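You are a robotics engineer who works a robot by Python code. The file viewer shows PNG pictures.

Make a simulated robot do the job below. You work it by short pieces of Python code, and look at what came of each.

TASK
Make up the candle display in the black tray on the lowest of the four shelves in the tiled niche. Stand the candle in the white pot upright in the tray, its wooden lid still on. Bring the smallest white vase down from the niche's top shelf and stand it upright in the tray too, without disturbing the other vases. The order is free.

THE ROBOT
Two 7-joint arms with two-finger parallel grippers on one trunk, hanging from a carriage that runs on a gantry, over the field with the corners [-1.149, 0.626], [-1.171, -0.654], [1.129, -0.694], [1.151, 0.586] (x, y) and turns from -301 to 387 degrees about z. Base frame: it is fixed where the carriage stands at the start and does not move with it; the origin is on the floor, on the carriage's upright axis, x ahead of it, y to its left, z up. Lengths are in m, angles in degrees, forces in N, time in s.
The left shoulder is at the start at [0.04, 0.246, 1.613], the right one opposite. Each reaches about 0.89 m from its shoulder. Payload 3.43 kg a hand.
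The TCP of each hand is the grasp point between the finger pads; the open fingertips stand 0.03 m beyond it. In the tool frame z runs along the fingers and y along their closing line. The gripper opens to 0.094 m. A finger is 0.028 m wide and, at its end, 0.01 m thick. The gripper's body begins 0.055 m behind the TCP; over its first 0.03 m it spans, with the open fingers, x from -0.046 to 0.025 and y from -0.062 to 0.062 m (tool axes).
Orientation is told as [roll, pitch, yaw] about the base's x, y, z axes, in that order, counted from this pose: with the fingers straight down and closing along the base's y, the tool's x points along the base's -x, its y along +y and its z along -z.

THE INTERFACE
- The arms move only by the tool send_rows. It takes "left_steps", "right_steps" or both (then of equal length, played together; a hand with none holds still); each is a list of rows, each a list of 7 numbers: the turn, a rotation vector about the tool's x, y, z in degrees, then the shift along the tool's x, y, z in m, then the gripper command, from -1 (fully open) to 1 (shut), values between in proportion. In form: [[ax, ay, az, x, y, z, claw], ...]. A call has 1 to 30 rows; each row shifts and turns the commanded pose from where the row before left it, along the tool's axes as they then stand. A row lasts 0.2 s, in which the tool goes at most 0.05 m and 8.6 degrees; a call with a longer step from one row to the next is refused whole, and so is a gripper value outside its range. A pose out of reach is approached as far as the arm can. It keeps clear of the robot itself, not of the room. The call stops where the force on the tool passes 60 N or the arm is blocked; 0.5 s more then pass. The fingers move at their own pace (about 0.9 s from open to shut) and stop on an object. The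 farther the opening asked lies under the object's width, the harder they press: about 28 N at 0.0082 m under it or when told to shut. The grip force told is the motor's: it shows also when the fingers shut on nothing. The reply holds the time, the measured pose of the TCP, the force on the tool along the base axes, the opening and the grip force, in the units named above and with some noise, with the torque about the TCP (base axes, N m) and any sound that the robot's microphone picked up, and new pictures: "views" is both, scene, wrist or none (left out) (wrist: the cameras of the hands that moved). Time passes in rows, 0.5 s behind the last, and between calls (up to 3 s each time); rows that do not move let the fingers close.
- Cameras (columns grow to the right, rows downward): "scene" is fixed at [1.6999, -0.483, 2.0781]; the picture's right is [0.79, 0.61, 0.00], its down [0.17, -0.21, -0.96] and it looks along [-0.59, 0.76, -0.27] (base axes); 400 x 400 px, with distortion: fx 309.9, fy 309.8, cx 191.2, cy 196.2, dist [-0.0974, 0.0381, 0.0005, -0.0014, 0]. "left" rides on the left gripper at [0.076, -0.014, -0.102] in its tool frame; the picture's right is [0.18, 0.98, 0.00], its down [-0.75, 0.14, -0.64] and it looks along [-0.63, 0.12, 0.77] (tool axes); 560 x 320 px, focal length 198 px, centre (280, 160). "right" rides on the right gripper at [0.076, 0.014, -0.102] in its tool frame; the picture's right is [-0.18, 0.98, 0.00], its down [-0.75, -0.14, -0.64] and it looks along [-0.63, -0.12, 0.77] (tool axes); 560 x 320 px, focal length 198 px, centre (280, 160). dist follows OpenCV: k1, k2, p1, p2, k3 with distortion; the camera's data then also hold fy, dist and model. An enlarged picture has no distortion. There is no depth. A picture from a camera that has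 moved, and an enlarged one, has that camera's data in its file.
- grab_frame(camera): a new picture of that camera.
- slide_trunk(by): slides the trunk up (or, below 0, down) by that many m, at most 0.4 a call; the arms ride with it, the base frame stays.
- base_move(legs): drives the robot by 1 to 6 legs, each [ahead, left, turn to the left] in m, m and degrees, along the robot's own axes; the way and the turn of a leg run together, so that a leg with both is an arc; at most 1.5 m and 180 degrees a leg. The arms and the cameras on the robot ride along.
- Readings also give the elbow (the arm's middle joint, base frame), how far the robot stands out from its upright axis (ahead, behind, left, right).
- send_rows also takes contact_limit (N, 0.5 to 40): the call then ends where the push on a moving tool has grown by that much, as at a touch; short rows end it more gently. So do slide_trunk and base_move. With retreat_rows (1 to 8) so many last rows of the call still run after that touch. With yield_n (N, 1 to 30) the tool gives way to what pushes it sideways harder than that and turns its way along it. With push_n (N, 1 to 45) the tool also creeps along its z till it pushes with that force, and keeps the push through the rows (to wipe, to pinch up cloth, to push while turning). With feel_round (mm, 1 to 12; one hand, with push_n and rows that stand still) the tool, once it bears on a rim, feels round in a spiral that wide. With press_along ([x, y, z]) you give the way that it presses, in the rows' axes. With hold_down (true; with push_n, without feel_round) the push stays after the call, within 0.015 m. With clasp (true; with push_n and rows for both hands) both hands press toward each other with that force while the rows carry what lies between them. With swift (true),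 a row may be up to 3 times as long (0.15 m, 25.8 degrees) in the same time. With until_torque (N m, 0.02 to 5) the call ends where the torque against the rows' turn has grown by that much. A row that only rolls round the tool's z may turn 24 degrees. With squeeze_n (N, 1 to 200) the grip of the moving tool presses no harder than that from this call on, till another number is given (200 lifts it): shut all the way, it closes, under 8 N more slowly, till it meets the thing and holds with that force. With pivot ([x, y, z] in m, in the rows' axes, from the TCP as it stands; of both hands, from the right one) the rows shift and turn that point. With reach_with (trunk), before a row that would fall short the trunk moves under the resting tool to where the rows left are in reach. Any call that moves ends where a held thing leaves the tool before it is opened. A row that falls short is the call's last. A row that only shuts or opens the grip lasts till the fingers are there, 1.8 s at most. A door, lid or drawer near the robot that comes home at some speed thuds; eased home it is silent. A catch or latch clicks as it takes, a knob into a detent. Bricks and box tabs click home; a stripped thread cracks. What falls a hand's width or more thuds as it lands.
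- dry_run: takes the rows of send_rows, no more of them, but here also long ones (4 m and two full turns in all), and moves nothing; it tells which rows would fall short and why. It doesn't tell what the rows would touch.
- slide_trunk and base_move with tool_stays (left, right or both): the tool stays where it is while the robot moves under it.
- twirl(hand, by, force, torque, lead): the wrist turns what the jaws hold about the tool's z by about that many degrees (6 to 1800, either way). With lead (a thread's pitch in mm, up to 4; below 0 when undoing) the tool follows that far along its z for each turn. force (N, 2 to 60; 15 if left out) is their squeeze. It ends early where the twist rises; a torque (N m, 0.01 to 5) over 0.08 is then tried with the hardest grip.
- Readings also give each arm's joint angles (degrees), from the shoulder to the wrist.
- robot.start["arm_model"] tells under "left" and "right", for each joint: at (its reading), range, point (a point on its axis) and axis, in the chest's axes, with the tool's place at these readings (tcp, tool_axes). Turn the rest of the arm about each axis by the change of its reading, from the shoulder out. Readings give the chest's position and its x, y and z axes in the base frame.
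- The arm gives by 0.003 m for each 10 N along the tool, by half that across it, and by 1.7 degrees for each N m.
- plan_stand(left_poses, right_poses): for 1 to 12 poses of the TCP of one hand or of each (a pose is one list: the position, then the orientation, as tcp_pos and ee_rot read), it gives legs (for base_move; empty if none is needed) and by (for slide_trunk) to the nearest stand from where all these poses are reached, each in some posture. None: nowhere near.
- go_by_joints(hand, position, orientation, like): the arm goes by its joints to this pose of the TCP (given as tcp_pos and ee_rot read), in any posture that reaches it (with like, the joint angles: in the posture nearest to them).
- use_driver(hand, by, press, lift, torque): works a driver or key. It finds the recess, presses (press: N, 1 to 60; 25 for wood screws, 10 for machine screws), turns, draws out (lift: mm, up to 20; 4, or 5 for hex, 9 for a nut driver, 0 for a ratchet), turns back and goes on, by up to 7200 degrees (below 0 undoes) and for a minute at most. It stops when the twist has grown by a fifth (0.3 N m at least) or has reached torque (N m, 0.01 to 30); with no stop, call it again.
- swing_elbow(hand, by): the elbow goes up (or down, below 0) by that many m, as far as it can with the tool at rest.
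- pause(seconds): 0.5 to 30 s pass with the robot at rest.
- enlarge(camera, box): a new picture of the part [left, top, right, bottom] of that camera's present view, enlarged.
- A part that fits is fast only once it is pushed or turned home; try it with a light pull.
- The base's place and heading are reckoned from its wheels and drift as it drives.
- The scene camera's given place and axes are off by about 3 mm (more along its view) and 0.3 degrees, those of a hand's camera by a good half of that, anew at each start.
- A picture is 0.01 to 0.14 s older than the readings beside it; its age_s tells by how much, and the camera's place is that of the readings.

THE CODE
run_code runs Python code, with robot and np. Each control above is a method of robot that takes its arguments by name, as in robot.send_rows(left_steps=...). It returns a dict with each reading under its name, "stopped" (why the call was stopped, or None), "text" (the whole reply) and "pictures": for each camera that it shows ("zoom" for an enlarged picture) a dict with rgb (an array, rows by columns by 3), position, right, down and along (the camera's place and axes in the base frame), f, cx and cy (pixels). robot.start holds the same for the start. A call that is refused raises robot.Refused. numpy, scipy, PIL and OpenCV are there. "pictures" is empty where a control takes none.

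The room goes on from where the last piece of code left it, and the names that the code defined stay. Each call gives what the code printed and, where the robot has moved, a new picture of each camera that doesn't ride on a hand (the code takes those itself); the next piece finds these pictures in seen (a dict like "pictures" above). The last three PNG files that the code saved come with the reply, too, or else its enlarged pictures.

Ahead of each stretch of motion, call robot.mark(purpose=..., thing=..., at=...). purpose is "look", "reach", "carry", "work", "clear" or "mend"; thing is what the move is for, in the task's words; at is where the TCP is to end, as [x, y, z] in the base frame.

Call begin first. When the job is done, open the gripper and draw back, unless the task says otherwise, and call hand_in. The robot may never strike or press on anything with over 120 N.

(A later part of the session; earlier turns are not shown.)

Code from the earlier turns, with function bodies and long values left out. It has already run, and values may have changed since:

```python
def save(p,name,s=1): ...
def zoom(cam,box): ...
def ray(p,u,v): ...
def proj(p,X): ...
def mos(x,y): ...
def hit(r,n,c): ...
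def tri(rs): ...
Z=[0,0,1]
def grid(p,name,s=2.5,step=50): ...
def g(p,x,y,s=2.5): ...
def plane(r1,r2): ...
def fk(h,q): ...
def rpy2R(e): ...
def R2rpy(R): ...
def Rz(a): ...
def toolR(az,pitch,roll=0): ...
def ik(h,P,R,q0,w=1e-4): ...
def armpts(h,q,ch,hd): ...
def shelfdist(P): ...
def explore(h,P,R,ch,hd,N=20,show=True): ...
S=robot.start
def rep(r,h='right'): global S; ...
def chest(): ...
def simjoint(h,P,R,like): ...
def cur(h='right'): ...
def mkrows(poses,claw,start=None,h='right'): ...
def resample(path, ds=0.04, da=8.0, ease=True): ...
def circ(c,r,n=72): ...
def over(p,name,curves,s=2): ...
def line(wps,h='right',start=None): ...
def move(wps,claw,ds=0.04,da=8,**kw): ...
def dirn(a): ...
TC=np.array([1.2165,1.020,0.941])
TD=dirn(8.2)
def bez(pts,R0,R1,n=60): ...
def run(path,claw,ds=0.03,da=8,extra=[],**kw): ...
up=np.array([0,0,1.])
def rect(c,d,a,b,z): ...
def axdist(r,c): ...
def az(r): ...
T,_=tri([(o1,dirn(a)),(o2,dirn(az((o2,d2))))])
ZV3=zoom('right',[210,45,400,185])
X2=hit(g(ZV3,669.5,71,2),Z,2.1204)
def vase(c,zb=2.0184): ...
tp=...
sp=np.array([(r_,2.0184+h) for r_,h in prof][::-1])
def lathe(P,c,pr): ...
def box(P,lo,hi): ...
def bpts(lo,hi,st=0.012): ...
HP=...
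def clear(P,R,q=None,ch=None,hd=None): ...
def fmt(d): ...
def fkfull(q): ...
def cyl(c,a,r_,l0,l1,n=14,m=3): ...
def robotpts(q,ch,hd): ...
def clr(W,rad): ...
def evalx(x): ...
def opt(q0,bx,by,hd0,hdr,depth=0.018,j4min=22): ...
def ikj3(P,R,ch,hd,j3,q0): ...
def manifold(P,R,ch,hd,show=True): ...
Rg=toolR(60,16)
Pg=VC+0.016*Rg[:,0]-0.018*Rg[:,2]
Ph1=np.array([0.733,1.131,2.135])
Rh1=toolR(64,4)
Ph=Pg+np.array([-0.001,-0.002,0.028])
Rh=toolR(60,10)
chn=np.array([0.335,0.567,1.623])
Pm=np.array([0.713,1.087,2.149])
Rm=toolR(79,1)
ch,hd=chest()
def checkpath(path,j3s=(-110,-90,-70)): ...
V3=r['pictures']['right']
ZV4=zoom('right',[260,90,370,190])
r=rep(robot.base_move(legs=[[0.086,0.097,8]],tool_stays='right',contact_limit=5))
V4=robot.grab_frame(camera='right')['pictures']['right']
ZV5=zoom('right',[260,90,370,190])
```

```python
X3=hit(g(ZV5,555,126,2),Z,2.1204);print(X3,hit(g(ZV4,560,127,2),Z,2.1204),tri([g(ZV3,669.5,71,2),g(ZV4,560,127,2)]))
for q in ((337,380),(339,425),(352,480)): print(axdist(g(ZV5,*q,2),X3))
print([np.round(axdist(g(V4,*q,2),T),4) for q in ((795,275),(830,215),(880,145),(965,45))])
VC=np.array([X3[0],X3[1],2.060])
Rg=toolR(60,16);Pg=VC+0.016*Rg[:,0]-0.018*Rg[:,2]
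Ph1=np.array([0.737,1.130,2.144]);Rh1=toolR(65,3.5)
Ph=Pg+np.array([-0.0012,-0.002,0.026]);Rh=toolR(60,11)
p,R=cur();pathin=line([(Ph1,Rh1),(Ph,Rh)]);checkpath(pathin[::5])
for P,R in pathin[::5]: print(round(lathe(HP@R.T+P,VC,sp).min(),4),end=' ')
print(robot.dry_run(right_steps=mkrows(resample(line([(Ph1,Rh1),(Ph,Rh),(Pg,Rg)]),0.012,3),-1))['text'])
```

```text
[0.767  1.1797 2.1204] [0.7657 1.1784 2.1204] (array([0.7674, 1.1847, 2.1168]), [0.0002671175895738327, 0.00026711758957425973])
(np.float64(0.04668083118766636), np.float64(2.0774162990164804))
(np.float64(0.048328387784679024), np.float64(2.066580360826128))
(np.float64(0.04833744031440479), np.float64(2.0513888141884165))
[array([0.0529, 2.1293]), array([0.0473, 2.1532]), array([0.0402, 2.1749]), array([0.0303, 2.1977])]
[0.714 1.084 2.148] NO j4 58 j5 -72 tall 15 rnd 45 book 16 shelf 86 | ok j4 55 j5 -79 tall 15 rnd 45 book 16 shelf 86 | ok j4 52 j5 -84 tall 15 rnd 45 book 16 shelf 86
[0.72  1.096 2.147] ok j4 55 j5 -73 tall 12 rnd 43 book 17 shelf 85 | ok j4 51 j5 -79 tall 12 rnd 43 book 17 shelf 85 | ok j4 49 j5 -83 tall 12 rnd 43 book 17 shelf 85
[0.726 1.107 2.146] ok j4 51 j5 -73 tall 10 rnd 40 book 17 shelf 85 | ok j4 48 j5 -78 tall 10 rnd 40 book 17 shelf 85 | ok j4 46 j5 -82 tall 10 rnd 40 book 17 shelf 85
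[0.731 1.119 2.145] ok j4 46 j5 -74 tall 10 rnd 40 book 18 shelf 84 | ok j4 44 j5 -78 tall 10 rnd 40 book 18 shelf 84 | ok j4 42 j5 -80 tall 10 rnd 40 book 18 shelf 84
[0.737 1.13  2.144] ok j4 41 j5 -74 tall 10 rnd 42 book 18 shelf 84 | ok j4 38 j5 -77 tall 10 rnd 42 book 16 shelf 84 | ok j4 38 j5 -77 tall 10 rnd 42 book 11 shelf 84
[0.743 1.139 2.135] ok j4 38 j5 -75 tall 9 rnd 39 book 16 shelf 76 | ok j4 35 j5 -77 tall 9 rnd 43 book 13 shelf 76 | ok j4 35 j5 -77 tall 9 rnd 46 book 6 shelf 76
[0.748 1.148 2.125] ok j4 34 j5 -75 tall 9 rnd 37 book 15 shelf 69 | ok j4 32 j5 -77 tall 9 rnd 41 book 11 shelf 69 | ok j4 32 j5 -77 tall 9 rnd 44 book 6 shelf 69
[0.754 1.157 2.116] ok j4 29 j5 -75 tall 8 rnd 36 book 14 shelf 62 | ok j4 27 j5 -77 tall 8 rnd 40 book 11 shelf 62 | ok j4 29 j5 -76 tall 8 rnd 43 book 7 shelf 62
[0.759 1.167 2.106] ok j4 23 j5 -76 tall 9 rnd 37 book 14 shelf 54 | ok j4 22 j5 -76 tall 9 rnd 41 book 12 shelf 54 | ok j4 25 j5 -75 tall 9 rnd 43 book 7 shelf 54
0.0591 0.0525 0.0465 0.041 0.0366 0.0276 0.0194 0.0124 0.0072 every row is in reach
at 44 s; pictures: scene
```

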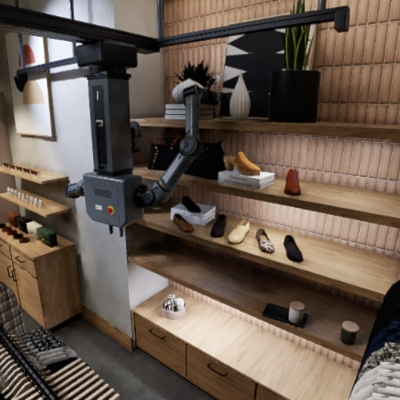

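```python
Ph1=np.array([0.735,1.131,2.144])
r=move([(Ph1,Rh1),(Ph,Rh)],-1,ds=0.012,da=3,contact_limit=3);V5=r['pictures']['right']
over(V5,'a.png',vase(X3)+[circ([T[0],T[1],z],r_) for r_,z in tp[3:7]])
ZV6=zoom('right',[180,70,400,195]);grid(ZV6,'b.png',2)
grid(zoom('scene',[180,70,250,140]),'c.png')
```

```text
stopped None t 48.9
  tcp_pos [0.7598, 1.1685, 2.1083]
  ee_rot [0.5, 78.9, -119.3]
  contact_force [-0.2, -1.0, 0.2]
  ft_torque [0.01, 0.0, -0.02]
  gripper_width 0.0941
  grasp_force 0.0
  joint angles [153.8, 19.1, -101.5, 20.6, -75.7, -24.9, -77.7]
  elbow [0.6466, 0.7937, 1.9152]
  right joints allow a turn about the tool's z of [360.0, -120.0]
  trunk travel left (down, up) [-0.776, 0.005]
  robot x, y, heading [0.3432, 0.5656, 96.2]
  stands out [0.614, 0.094, 0.635, 0.542]
  chest position [0.3424, 0.5657, 1.6229]
  chest axes [[-0.1039, 0.9946, 0.0001], [-0.9946, -0.1039, 0.0001], [0.0001, -0.0001, 1.0]]
at 49 s; pictures: scene, a.png, b.png, c.png
```

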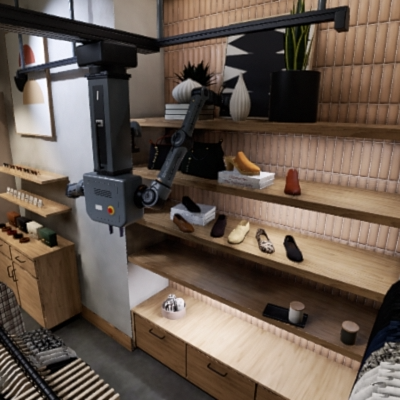

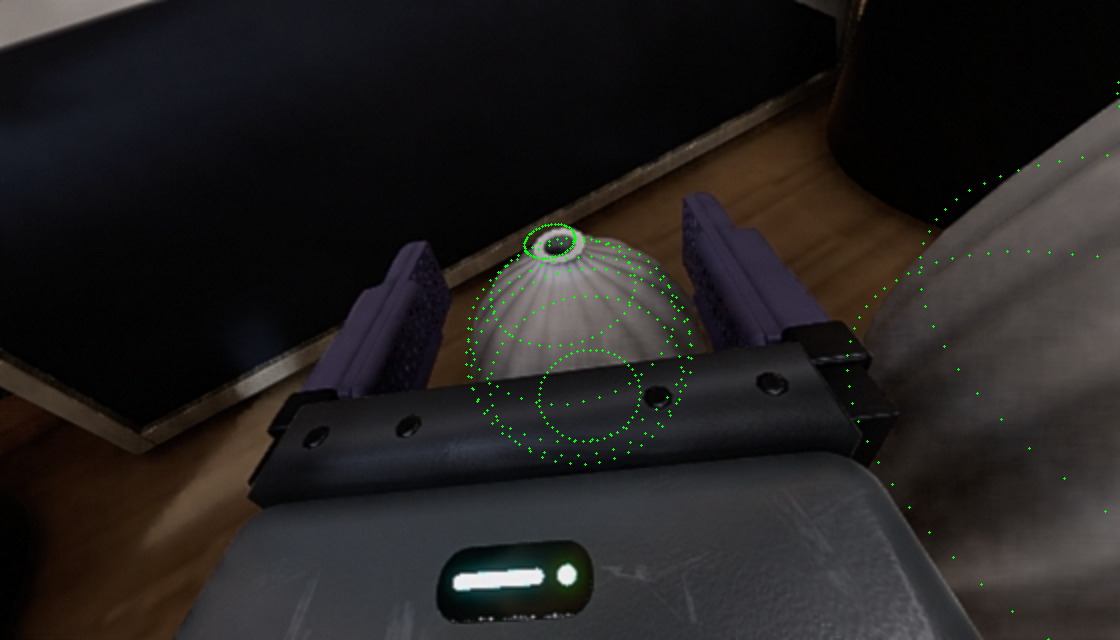

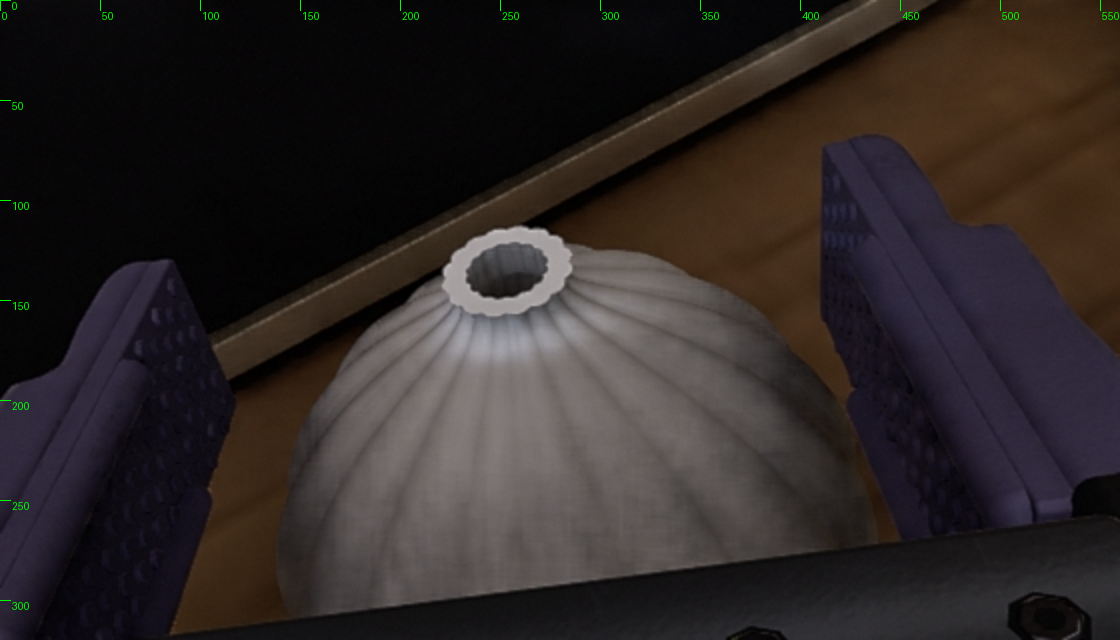

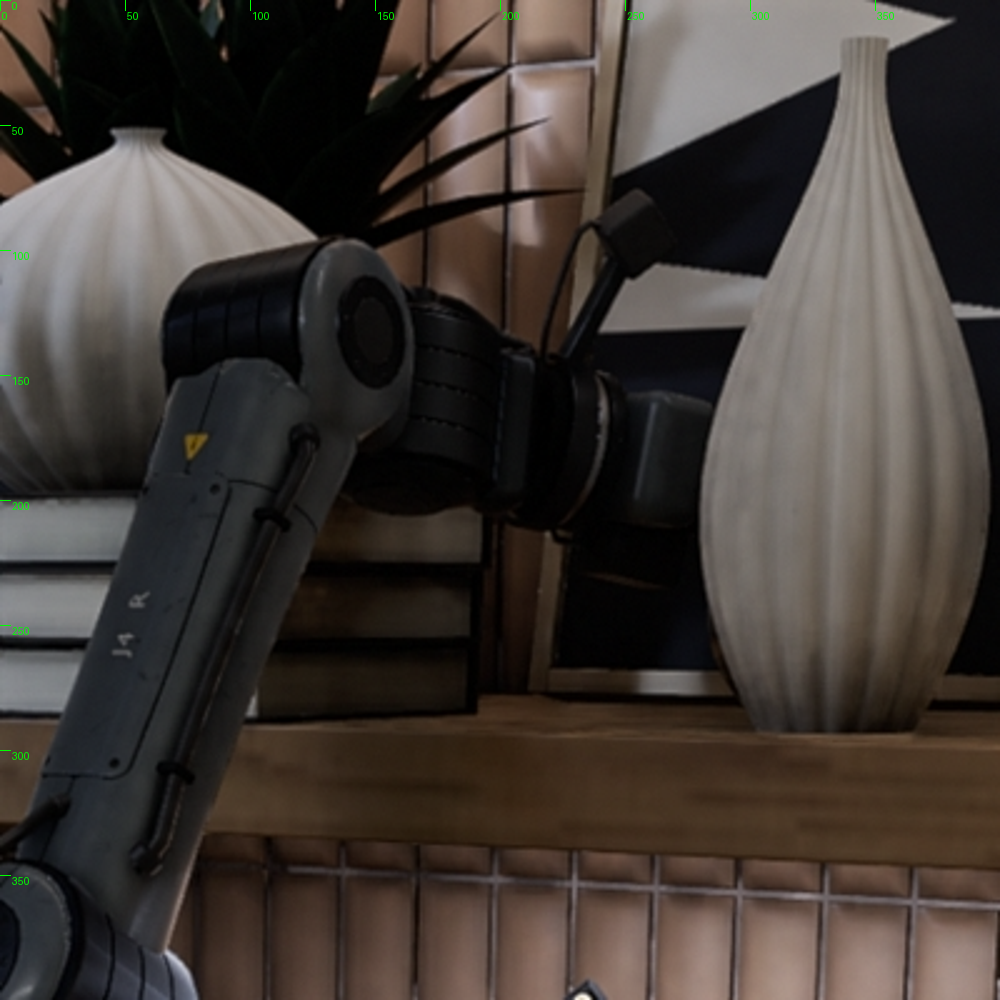

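```python
p,R=cur();print(tri([g(ZV5,555,126,2),g(ZV6,507.5,271,2)]))
def totool(r_,p,R): return R.T@(r_[0]-p),R.T@r_[1]
print('cam in tool',R.T@(ZV6['position']-p),R.T@ZV6['along'],R.T@(V5['position']-p),R.T@V5['along'])
for zt_ in (2.118,2.1204,2.123):
    X4=hit(g(ZV6,507.5,271,2),Z,zt_);print(X4,R.T@(X4-p),'lip',np.linalg.norm(hit(g(ZV6,443,282,2),Z,zt_)-hit(g(ZV6,573,260,2),Z,zt_)),[np.round(axdist(g(ZV6,*q,2),X4),4) for q in ((277,555),(281,595),(878,530),(865,465))])
for q in ((173,260),(236,403),(824,143),(822,315)): print(hit(totool(g(ZV6,*q,2),p,R),[0,0,1],0.03))
```

```text
(array([0.7642, 1.1677, 2.1272]), [0.0006835503124624803, 0.0006835503124621371])
cam in tool [ 0.0752  0.0153 -0.1041] [-0.6296 -0.1163  0.7681] [ 0.0752  0.0153 -0.1041] [-0.6296 -0.1163  0.7681]
[0.7693 1.1781 2.118 ] [0.012  0.0035 0.011 ] lip 0.016971366086369025 [array([0.0434, 2.095 ]), array([0.0459, 2.0888]), array([-0.0494,  2.0758]), array([-0.0463,  2.0881])]
[0.7682 1.1755 2.1204] [0.0138 0.0038 0.0077] lip 0.016487621684857217 [array([0.0421, 2.0981]), array([0.0446, 2.092 ]), array([-0.048 ,  2.0794]), array([-0.045 ,  2.0914])]
[0.7669 1.1726 2.123 ] [0.0158 0.0042 0.0041] lip 0.015963565249886177 [array([0.0408, 2.1014]), array([0.0432, 2.0955]), array([-0.0465,  2.0833]), array([-0.0436,  2.0949])]
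[ 0.0125 -0.0469  0.03  ]
[-0.0143 -0.047   0.03  ]
[0.013  0.0478 0.03  ]
[-0.0149  0.0479  0.03  ]
at 49 s; pictures: none, as the robot has not moved
```

```python
p,R=cur();X4=hit(g(ZV6,507.5,271,2),Z,2.1204)
VC=np.array([X4[0],X4[1],2.060])-0.0004*R[:,1]+0.002*dirn(60)
Rg=toolR(60.2,15.5);Pg=VC+0.014*Rg[:,0]-0.016*Rg[:,2]
Ra=toolR(60.2,14);Pa=VC+0.014*Ra[:,0]-0.016*Ra[:,2]+0.017*up
print(p,Pa,Pg);checkpath([(Pa,Ra),(Pg,Rg)],(-115,-100,-85))
robot.mark(purpose='reach',thing='smallest white vase',at=[float(x) for x in Pg])
poses=resample(line([(Pa,Ra)]),0.005,2,ease=False)+resample(line([(Pg,Rg)],start=(Pa,Ra)),0.0018,2,ease=False)
rows=mkrows(poses,-1);print(len(rows),robot.dry_run(right_steps=rows)['text'])
r=rep(robot.send_rows(right_steps=rows,contact_limit=7,views='wrist'));V6=r['pictures']['right']
over(V6,'a.png',vase(X4)+[circ([T[0],T[1],z],r_) for r_,z in tp[3:7]])
ZV7=zoom('right',[180,50,400,175]);grid(ZV7,'b.png',2)
grid(zoom('scene',[180,70,250,140]),'c.png')
```

```text
[0.7598 1.1685 2.1083] [0.7628 1.1669 2.0945] [0.763  1.1673 2.0778]
[0.763 1.167 2.094] ok j4 19 j5 -77 tall 6 rnd 42 book 15 shelf 46 | ok j4 17 j5 -78 tall 6 rnd 45 book 17 shelf 46 | ok j4 18 j5 -77 tall 6 rnd 47 book 14 shelf 46
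[0.763 1.167 2.078] ok j4 29 j5 -79 tall 6 rnd 44 book 10 shelf 31 | ok j4 26 j5 -81 tall 6 rnd 46 book 12 shelf 31 | ok j4 25 j5 -81 tall 6 rnd 47 book 12 shelf 31
13 every row is in reach
stopped None t 52.0
  tcp_pos [0.764, 1.1661, 2.0769]
  ee_rot [-1.3, 74.7, -121.4]
  contact_force [0.2, 1.1, 0.4]
  ft_torque [-0.02, 0.0, 0.01]
  gripper_width 0.0941
  grasp_force 0.0
  joint angles [153.4, 23.3, -100.1, 27.9, -81.2, -26.1, -72.0]
  elbow [0.6738, 0.7953, 1.9071]
  right joints allow a turn about the tool's z of [360.0, -120.0]
  trunk travel left (down, up) [-0.776, 0.005]
  robot x, y, heading [0.3432, 0.5656, 96.2]
  stands out [0.613, 0.094, 0.635, 0.546]
  chest position [0.3425, 0.5657, 1.6229]
  chest axes [[-0.1038, 0.9946, 0.0], [-0.9946, -0.1038, 0.0], [0.0, 0.0, 1.0]]
at 52 s; pictures: scene, a.png, b.png, c.png
```

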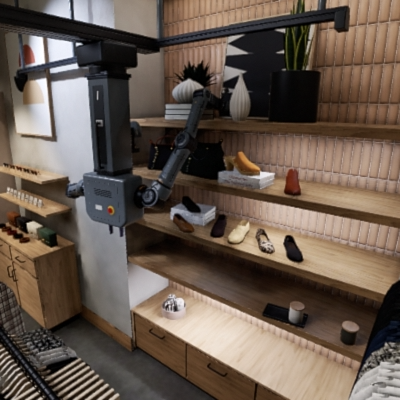

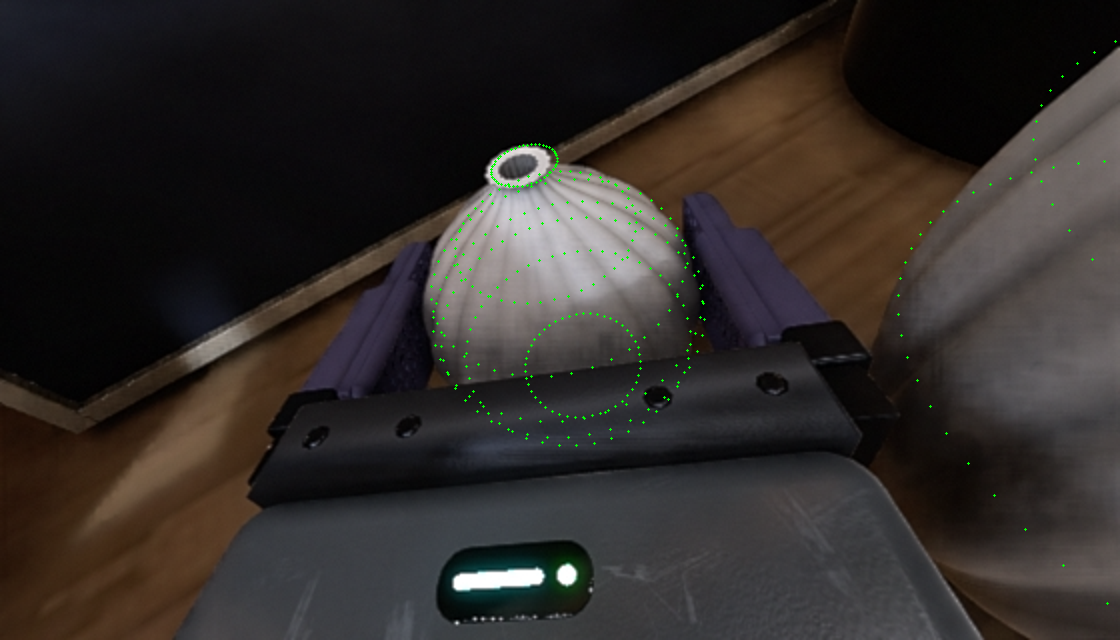

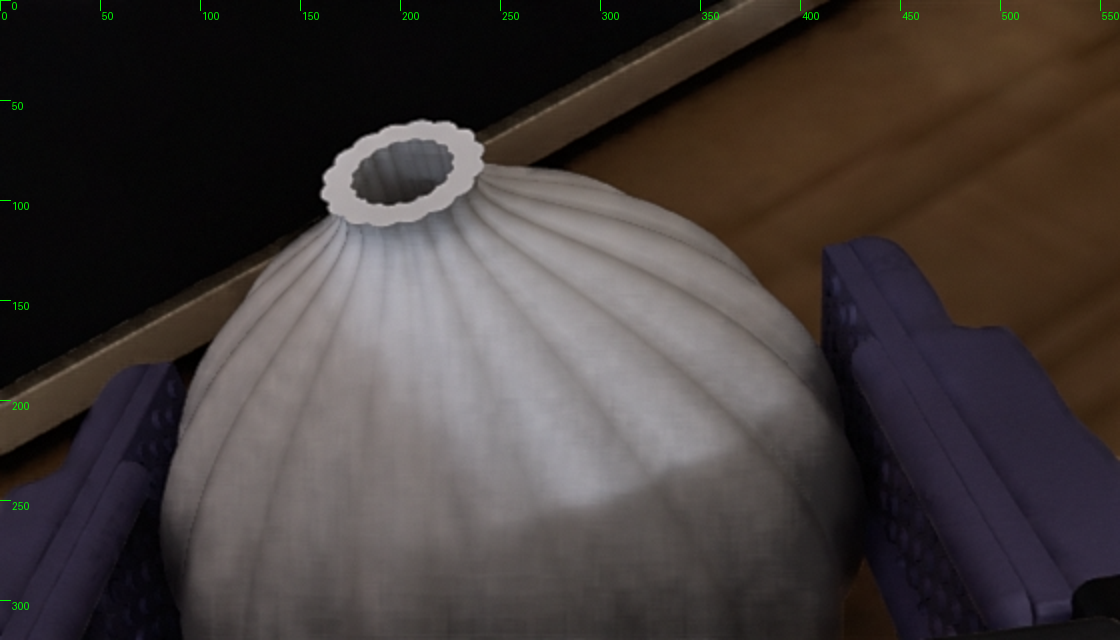

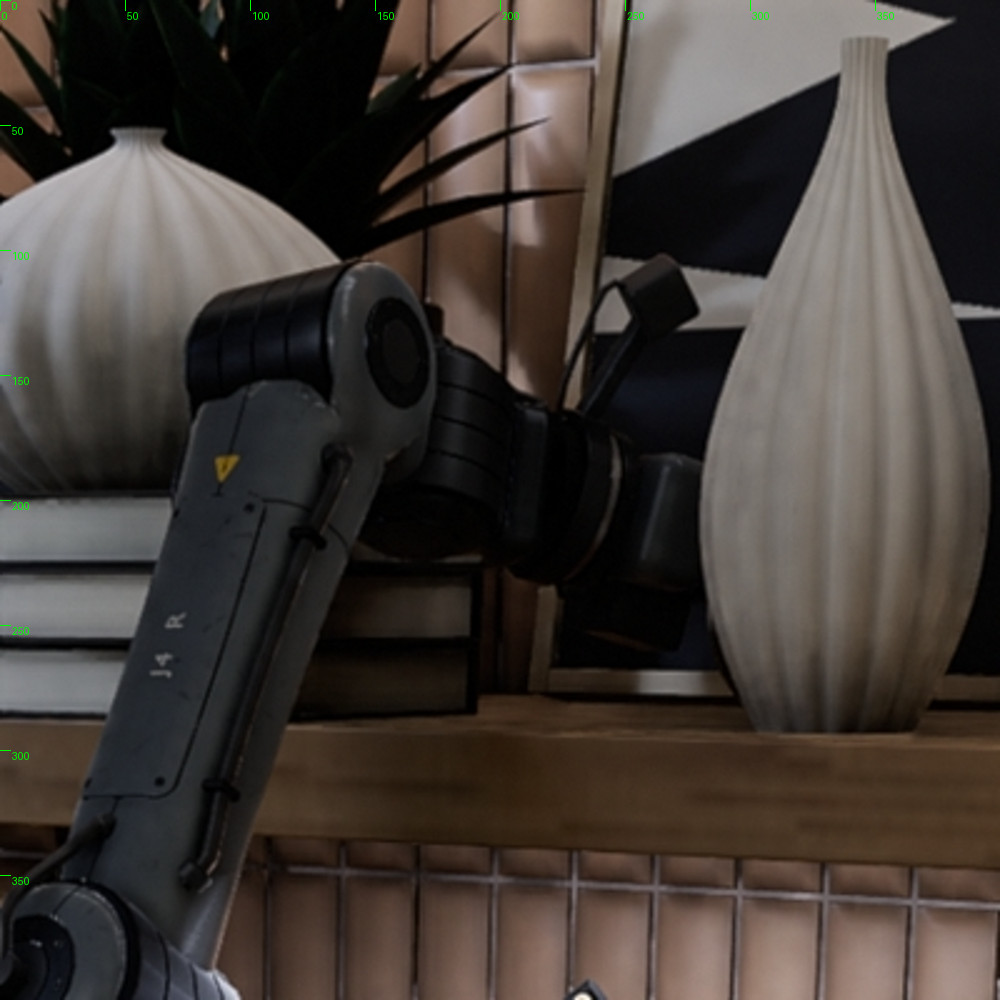

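```python
p,R=cur()
P2=p-0.008*up-0.0007*R[:,1];checkpath([(p,R),(P2,R)],(-115,-100,-85))
rows=mkrows(resample(line([(P2,R)]),0.002,2,ease=False),-1);d=robot.dry_run(right_steps=rows)['text'];print(d)
assert d.startswith('every')
r=rep(robot.send_rows(right_steps=rows,contact_limit=5))
if r['stopped'] is None:
    r=rep(robot.send_rows(right_steps=[[0,0,0,0,0,0,1],[0,0,0,0,0,0,1]]))
V7=robot.grab_frame(camera='right')['pictures']['right']
over(V7,'a.png',vase(X4));ZV8=zoom('right',[180,50,400,175]);grid(ZV8,'b.png',2)
```

```text
[0.764 1.166 2.077] ok j4 30 j5 -79 tall 5 rnd 45 book 9 shelf 30 | ok j4 28 j5 -81 tall 5 rnd 47 book 12 shelf 30 | ok j4 26 j5 -82 tall 5 rnd 48 book 12 shelf 30
[0.763 1.166 2.069] ok j4 36 j5 -80 tall 5 rnd 45 book 5 shelf 22 | ok j4 33 j5 -82 tall 5 rnd 47 book 9 shelf 22 | ok j4 31 j5 -84 tall 5 rnd 48 book 9 shelf 22
every row is in reach
stopped None t 53.5
  tcp_pos [0.7631, 1.1677, 2.0703]
  ee_rot [-1.2, 74.8, -121.1]
  contact_force [0.3, -0.4, 0.0]
  ft_torque [-0.06, -0.01, -0.02]
  gripper_width 0.0941
  grasp_force 0.0
  joint angles [153.3, 25.7, -99.5, 33.1, -82.4, -27.3, -69.0]
  elbow [0.6872, 0.7909, 1.9048]
  right joints allow a turn about the tool's z of [250.0, -120.0]
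  trunk travel left (down, up) [-0.776, 0.005]
  robot x, y, heading [0.3432, 0.5656, 96.2]
  stands out [0.614, 0.094, 0.635, 0.545]
  chest position [0.3425, 0.5657, 1.6229]
  chest axes [[-0.1039, 0.9946, 0.0], [-0.9946, -0.1039, 0.0], [0.0, 0.0, 1.0]]
stopped None t 54.6
  tcp_pos [0.7631, 1.1677, 2.0703]
  ee_rot [-1.1, 74.7, -120.9]
  contact_force [0.2, -0.6, 0.3]
  ft_torque [0.0, -0.03, -0.03]
  gripper_width 0.0909
  grasp_force 27.8
  joint angles [153.3, 25.7, -99.5, 33.1, -82.4, -27.2, -69.0]
  elbow [0.6872, 0.7909, 1.9048]
  right joints allow a turn about the tool's z of [250.0, -120.0]
  trunk travel left (down, up) [-0.776, 0.005]
  robot x, y, heading [0.3432, 0.5656, 96.2]
  stands out [0.613, 0.094, 0.635, 0.543]
  chest position [0.3425, 0.5657, 1.6229]
  chest axes [[-0.1039, 0.9946, 0.0], [-0.9946, -0.1039, 0.0], [0.0, 0.0, 1.0]]
at 55 s; pictures: scene, a.png, b.png
```

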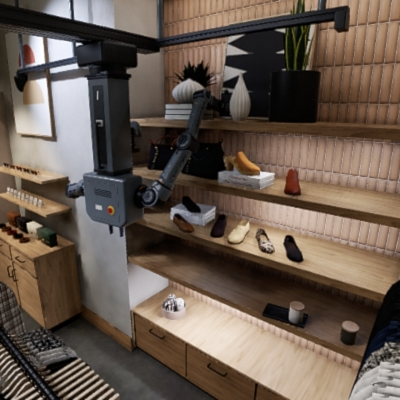

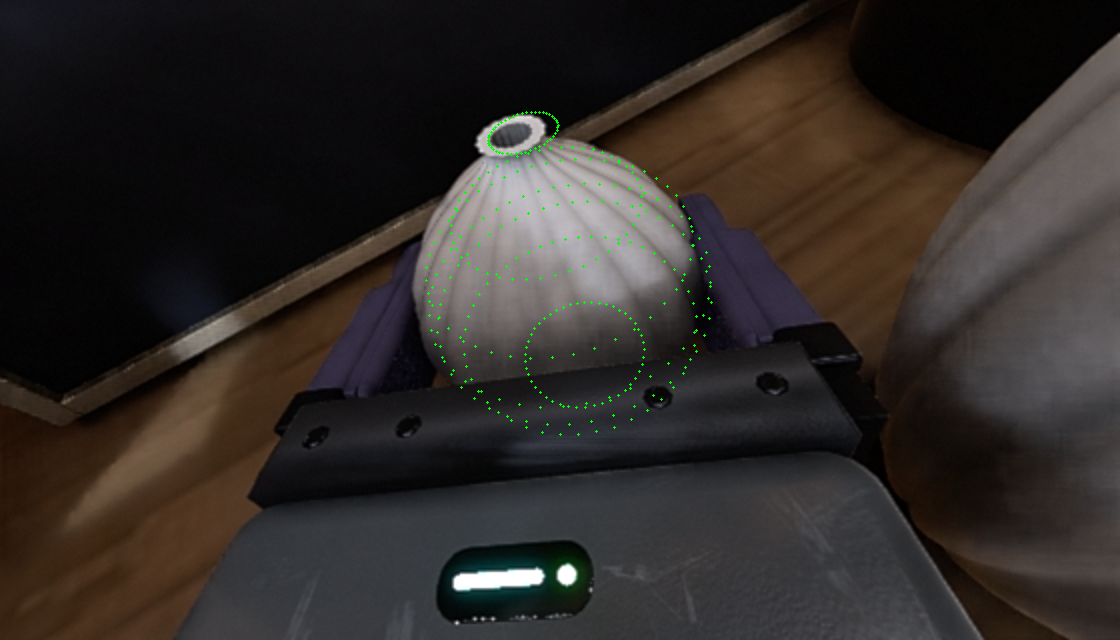

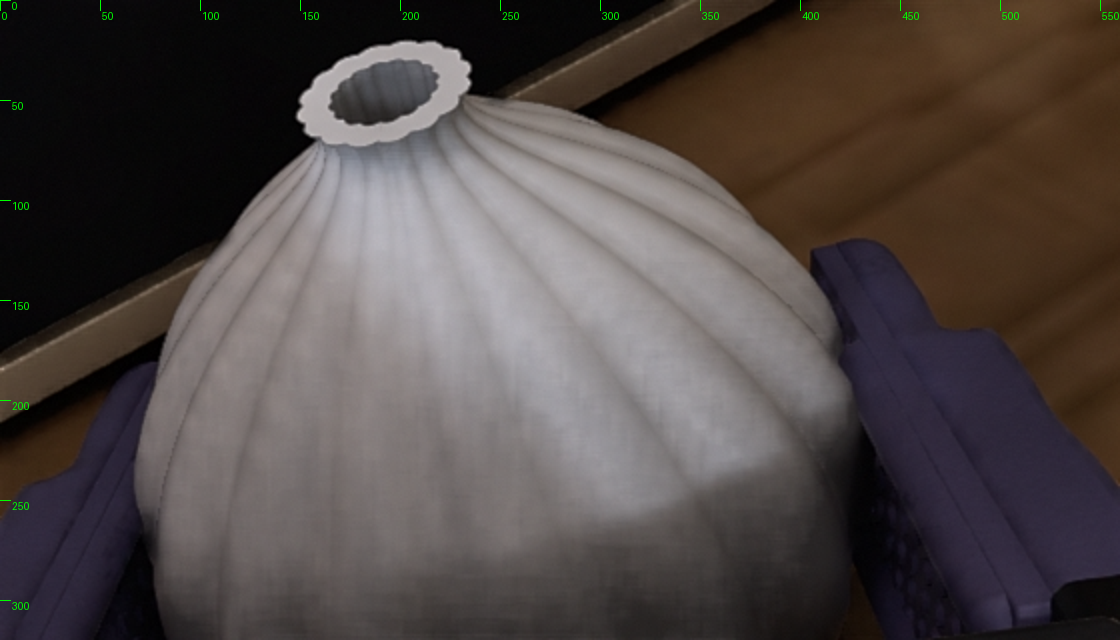

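```python
pG,RG=cur();XG=hit(g(ZV8,384,93,2),Z,2.1204);print('vase rel',XG-pG,RG.T@(XG-pG))
Vt=TC-0.055*TD
robot.mark(purpose='carry',thing='smallest white vase',at=[float(Vt[0]),float(Vt[1]-0.009),0.993])
Pl=np.array([0.7585,1.163,2.097]);Rl=toolR(60,12.5);checkpath(line([(Pl,Rl)])[::10])
r=run(line([(Pl,Rl)]),1,ds=0.008,da=2,extra=[[0,0,0,0,0,0,1]]*2)
V8=r['pictures']['right'];grid(V8,'a.png',2);ZV9=zoom('right',[180,50,400,175]);grid(ZV9,'b.png',2)
```

```text
vase rel [0.0024 0.0088 0.0501] [ 0.0506 -0.0026 -0.0047]
[0.763 1.168 2.07 ] ok j4 34 j5 -80 tall 6 rnd 46 book 8 shelf 23 | ok j4 31 j5 -83 tall 6 rnd 48 book 10 shelf 23 | ok j4 30 j5 -83 tall 6 rnd 50 book 10 shelf 23
[0.761 1.165 2.084] ok j4 30 j5 -79 tall 7 rnd 42 book 9 shelf 35 | ok j4 28 j5 -81 tall 7 rnd 44 book 10 shelf 35 | ok j4 28 j5 -81 tall 7 rnd 47 book 10 shelf 35
[0.758 1.163 2.097] ok j4 27 j5 -78 tall 8 rnd 38 book 11 shelf 47 | ok j4 25 j5 -79 tall 8 rnd 40 book 11 shelf 47 | ok j4 26 j5 -78 tall 8 rnd 44 book 9 shelf 47
stopped None t 56.1
  tcp_pos [0.7572, 1.1613, 2.0955]
  ee_rot [-0.3, 77.5, -120.3]
  contact_force [-0.7, 0.1, -1.4]
  ft_torque [-0.04, 0.02, 0.02]
  gripper_width 0.0909
  grasp_force 28.0
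  joint angles [154.3, 22.0, -100.3, 26.7, -79.2, -26.6, -73.6]
  elbow [0.668, 0.7869, 1.9159]
  right joints allow a turn about the tool's z of [360.0, -120.0]
  trunk travel left (down, up) [-0.776, 0.005]
  robot x, y, heading [0.3432, 0.5656, 96.2]
  stands out [0.608, 0.094, 0.635, 0.539]
  chest position [0.3424, 0.5656, 1.6229]
  chest axes [[-0.1038, 0.9946, -0.0001], [-0.9946, -0.1038, 0.0001], [0.0001, 0.0001, 1.0]]
at 56 s; pictures: scene, a.png, b.png
```

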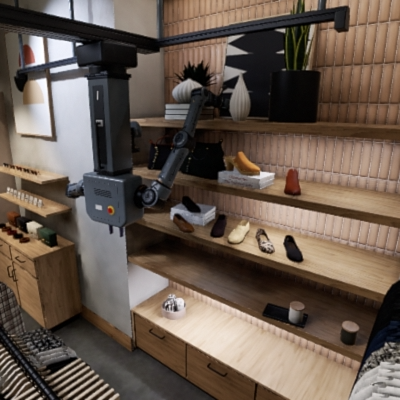

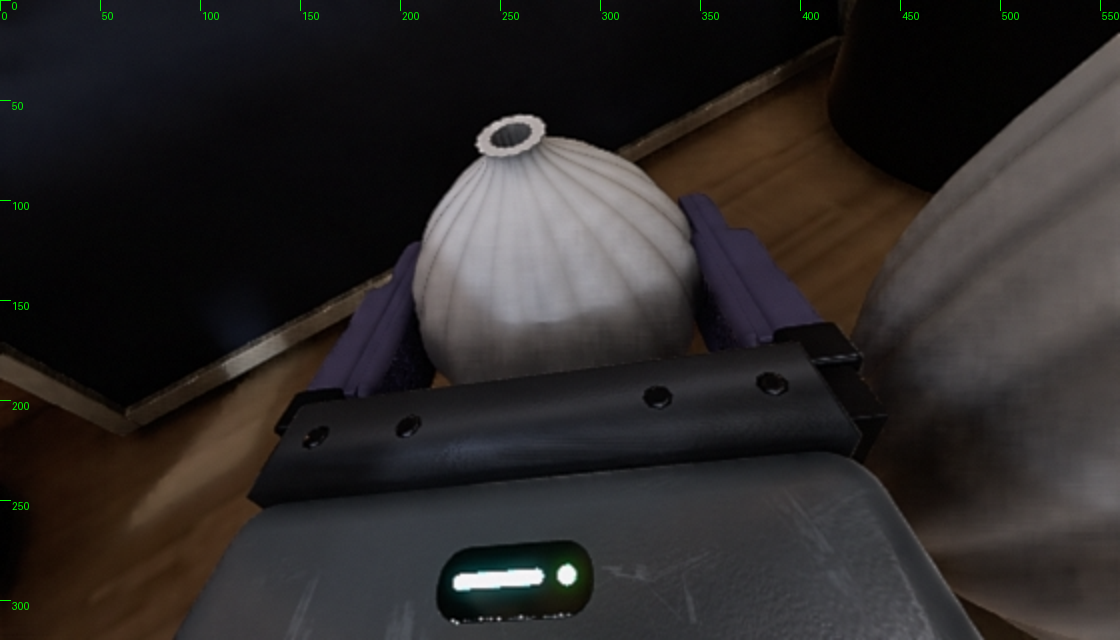

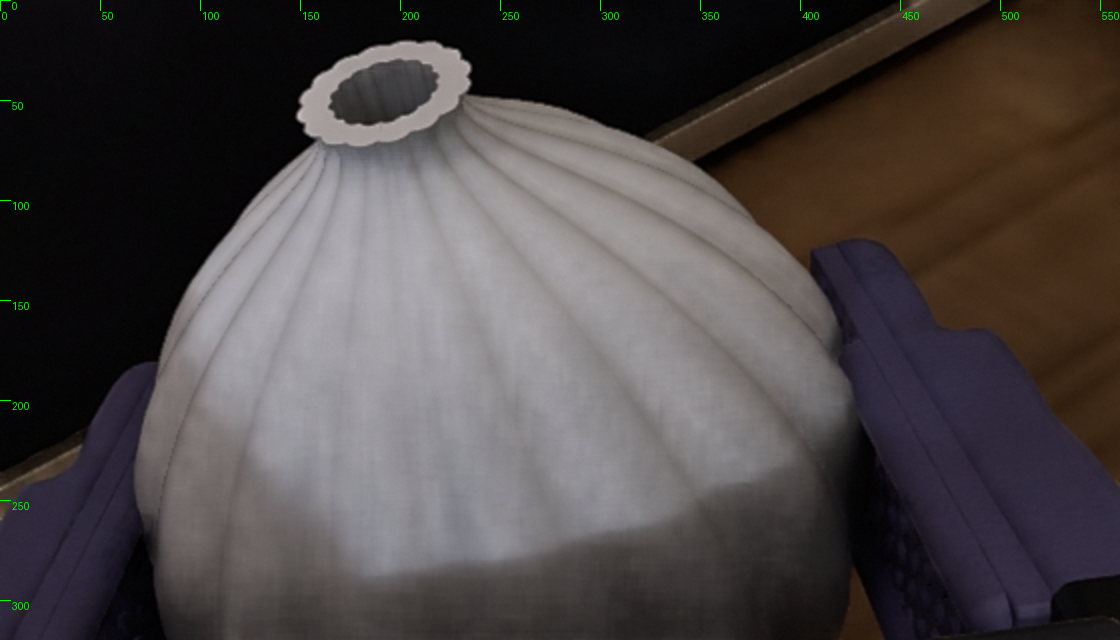

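```python
wps=[([0.735,1.131,2.143],Rh1),([0.707,1.088,2.149],toolR(83,1))]
checkpath(line(wps)[::5])
r=move(wps,1,ds=0.012,da=2.5);V9=r['pictures']['right'];grid(V9,'a.png',2)
p,R=cur();ch,hd=chest()
for s_ in np.arange(0,0.2,0.03):
    _,_,W,rad=robotpts(S['right_joint angles'],ch-s_*dirn(88),hd);print(round(s_,2),fmt(clr(W,rad)))
```

```text
[0.757 1.161 2.096] ok j4 29 j5 -78 tall 8 rnd 37 book 9 shelf 45 | ok j4 26 j5 -80 tall 8 rnd 39 book 9 shelf 45 | ok j4 27 j5 -79 tall 8 rnd 42 book 8 shelf 45
[0.752 1.154 2.107] ok j4 33 j5 -77 tall 8 rnd 36 book 10 shelf 54 | ok j4 30 j5 -79 tall 8 rnd 39 book 10 shelf 54 | ok j4 30 j5 -79 tall 8 rnd 42 book 6 shelf 54
[0.746 1.146 2.119] ok j4 36 j5 -76 tall 9 rnd 36 book 11 shelf 64 | ok j4 34 j5 -79 tall 9 rnd 39 book 10 shelf 64 | ok j4 33 j5 -79 tall 9 rnd 43 book 6 shelf 64
[0.741 1.139 2.131] ok j4 39 j5 -75 tall 11 rnd 38 book 13 shelf 73 | ok j4 36 j5 -78 tall 11 rnd 40 book 12 shelf 73 | ok j4 36 j5 -78 tall 11 rnd 45 book 5 shelf 73
[0.735 1.131 2.143] ok j4 41 j5 -74 tall 12 rnd 40 book 16 shelf 83 | ok j4 39 j5 -77 tall 12 rnd 40 book 14 shelf 83 | ok j4 38 j5 -78 tall 12 rnd 40 book 9 shelf 83
[0.728 1.12  2.144] ok j4 47 j5 -73 tall 13 rnd 37 book 16 shelf 83 | ok j4 44 j5 -78 tall 13 rnd 37 book 16 shelf 83 | ok j4 42 j5 -80 tall 13 rnd 37 book 16 shelf 83
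[0.721 1.11  2.146] ok j4 51 j5 -72 tall 15 rnd 38 book 16 shelf 84 | ok j4 48 j5 -78 tall 15 rnd 38 book 16 shelf 84 | ok j4 46 j5 -81 tall 15 rnd 38 book 16 shelf 84
[0.714 1.099 2.148] ok j4 55 j5 -71 tall 18 rnd 41 book 16 shelf 85 | ok j4 52 j5 -77 tall 18 rnd 41 book 16 shelf 85 | ok j4 49 j5 -82 tall 18 rnd 41 book 16 shelf 85
[0.707 1.088 2.149] NO j4 58 j5 -70 tall 22 rnd 41 book 16 shelf 86 | ok j4 55 j5 -77 tall 22 rnd 41 book 16 shelf 86 | ok j4 52 j5 -82 tall 22 rnd 41 book 16 shelf 86
stopped None t 59.4
  tcp_pos [0.7071, 1.0879, 2.1502]
  ee_rot [16.8, 88.9, -80.5]
  contact_force [-0.2, 0.0, -2.3]
  ft_torque [-0.02, -0.02, 0.02]
  gripper_width 0.0909
  grasp_force 28.1
  joint angles [161.2, 37.7, -88.9, 54.1, -77.5, -18.4, -73.8]
  elbow [0.7573, 0.7433, 1.8958]
  right joints allow a turn about the tool's z of [250.0, -100.0]
  trunk travel left (down, up) [-0.776, 0.005]
  robot x, y, heading [0.3432, 0.5656, 96.2]
  stands out [0.523, 0.094, 0.635, 0.493]
  chest position [0.3424, 0.5656, 1.6229]
  chest axes [[-0.1038, 0.9946, -0.0001], [-0.9946, -0.1038, 0.0001], [0.0001, 0.0001, 1.0]]
0.0 tall 22 rnd 41 book 16 shelf 87
0.03 tall 19 rnd 43 book 16 shelf 87
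0.06 tall 23 rnd 46 book 18 shelf 87
0.09 tall 34 rnd 50 book 26 shelf 92
0.12 tall 51 rnd 58 book 28 shelf 106
0.15 tall 73 rnd 71 book 31 shelf 116
0.18 tall 97 rnd 85 book 45 shelf 121
at 59 s; pictures: scene, a.png
```

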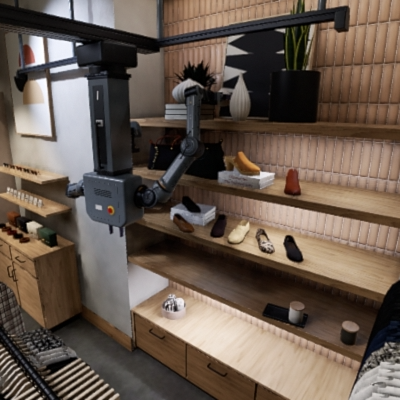

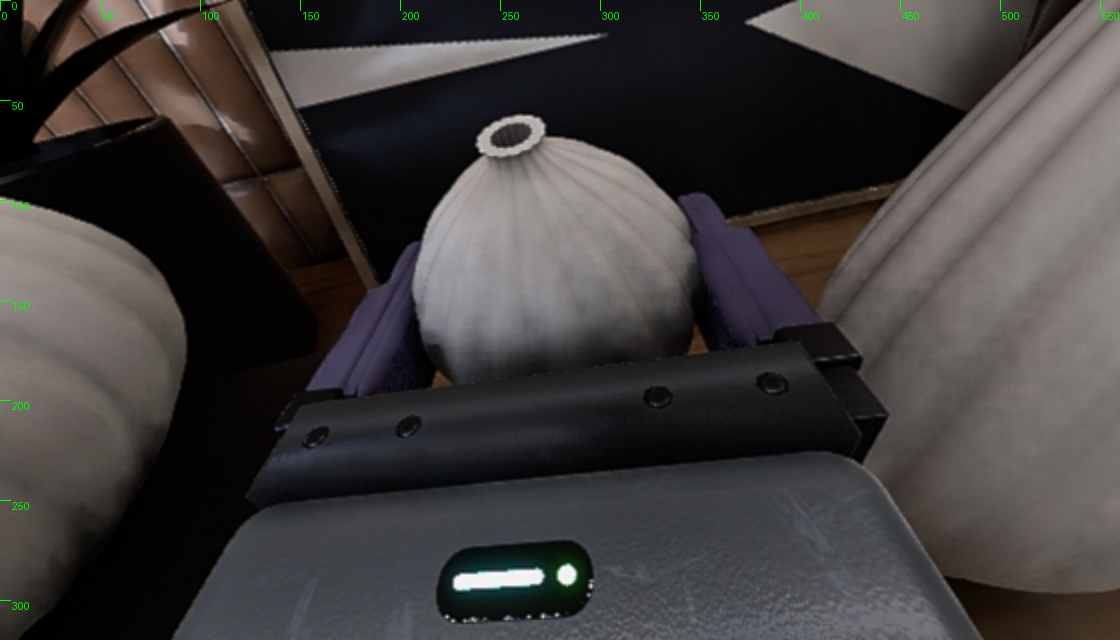

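```python
r=rep(robot.base_move(legs=[[-0.218,0.031,0],[-0.122,-0.535,0]]))
grid(robot.grab_frame(camera='right')['pictures']['right'],'a.png',2)
Rv=toolR(92,15.3)
rows=mkrows(resample(line([([1.19,0.85,1.75],toolR(89,12)),([1.167,0.85,1.31],Rv)]),0.042),1);print(len(rows),robot.dry_run(right_steps=rows)['text'])
```

```text
stopped None t 63.7
  tcp_pos [1.2509, 0.8051, 2.1493]
  ee_rot [18.9, 88.9, -78.5]
  contact_force [0.3, 0.5, -2.1]
  ft_torque [-0.01, -0.03, -0.01]
  gripper_width 0.0909
  grasp_force 27.5
  joint angles [161.2, 37.6, -88.9, 54.0, -77.5, -18.4, -73.9]
  elbow [1.3008, 0.4609, 1.8956]
  trunk travel left (down, up) [-0.776, 0.005]
  robot x, y, heading [0.8868, 0.2819, 95.8]
  stands out [0.523, 0.094, 0.635, 0.493]
  chest position [0.8889, 0.2824, 1.6222]
  chest axes [[-0.1038, 0.9946, -0.0002], [-0.9946, -0.1038, -0.0004], [-0.0004, 0.0002, 1.0]]
22 every row is in reach
at 64 s; pictures: scene, a.png
```

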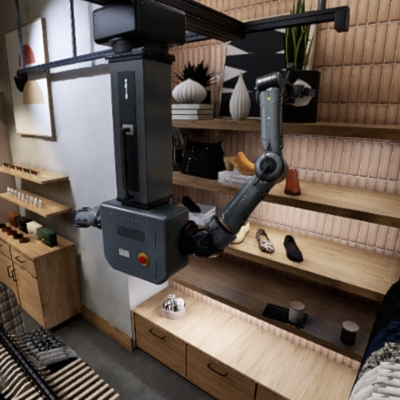

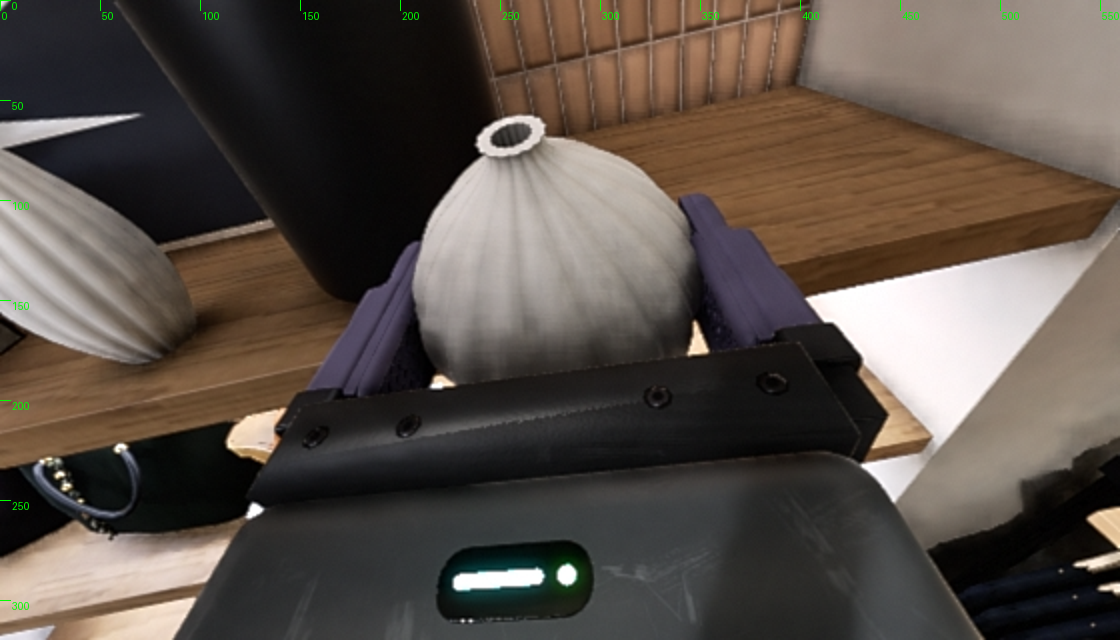

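```python
r=rep(robot.send_rows(right_steps=rows,views='wrist'));W1=r['pictures']['right'];grid(W1,'a.png',2)
if r['stopped'] is None:
    r=rep(robot.slide_trunk(by=-0.26))
    W2=robot.grab_frame(camera='right')['pictures']['right']
    over(W2,'b.png',[circ([1.276,1.027,1.04],0.04),rect(TC,TD,0.12,0.059,0.96)])
    over(zoom('scene',[245,270,345,370]),'c.png',[circ([1.276,1.027,1.04],0.04),rect(TC,TD,0.12,0.059,0.96)],2.5)
```

```text
stopped None t 69.1
  tcp_pos [1.1687, 0.8506, 1.3108]
  ee_rot [0.1, 74.8, -87.8]
  contact_force [0.1, 0.5, -1.4]
  ft_torque [-0.03, 0.06, -0.01]
  gripper_width 0.0909
  grasp_force 27.9
  joint angles [69.7, 66.7, -123.4, 115.4, 52.7, -44.8, -113.8]
  elbow [1.4116, 0.5208, 1.5516]
  right joints allow a turn about the tool's z of [290.0, -60.0]
  trunk travel left (down, up) [-0.776, 0.005]
  robot x, y, heading [0.8888, 0.2858, 96.2]
  stands out [0.571, 0.094, 0.635, 0.626]
  chest position [0.8856, 0.2831, 1.622]
  chest axes [[-0.1038, 0.9946, -0.0001], [-0.9946, -0.1038, 0.0], [0.0, 0.0001, 1.0]]
stopped None t 72.8
  tcp_pos [1.1681, 0.8506, 1.0512]
  ee_rot [0.0, 74.8, -87.8]
  contact_force [-0.3, -0.3, -2.4]
  ft_torque [-0.03, -0.02, 0.01]
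  gripper_width 0.0909
  grasp_force 27.8
  joint angles [69.7, 66.8, -123.4, 115.5, 52.7, -44.8, -113.8]
  elbow [1.4127, 0.5223, 1.2919]
  trunk travel left (down, up) [-0.516, 0.265]
  robot x, y, heading [0.8888, 0.2858, 96.2]
  stands out [0.571, 0.094, 0.635, 0.626]
  chest position [0.8871, 0.2832, 1.3615]
  chest axes [[-0.1038, 0.9946, -0.0001], [-0.9946, -0.1038, 0.0001], [0.0001, 0.0001, 1.0]]
at 73 s; pictures: scene, a.png, b.png, c.png
```

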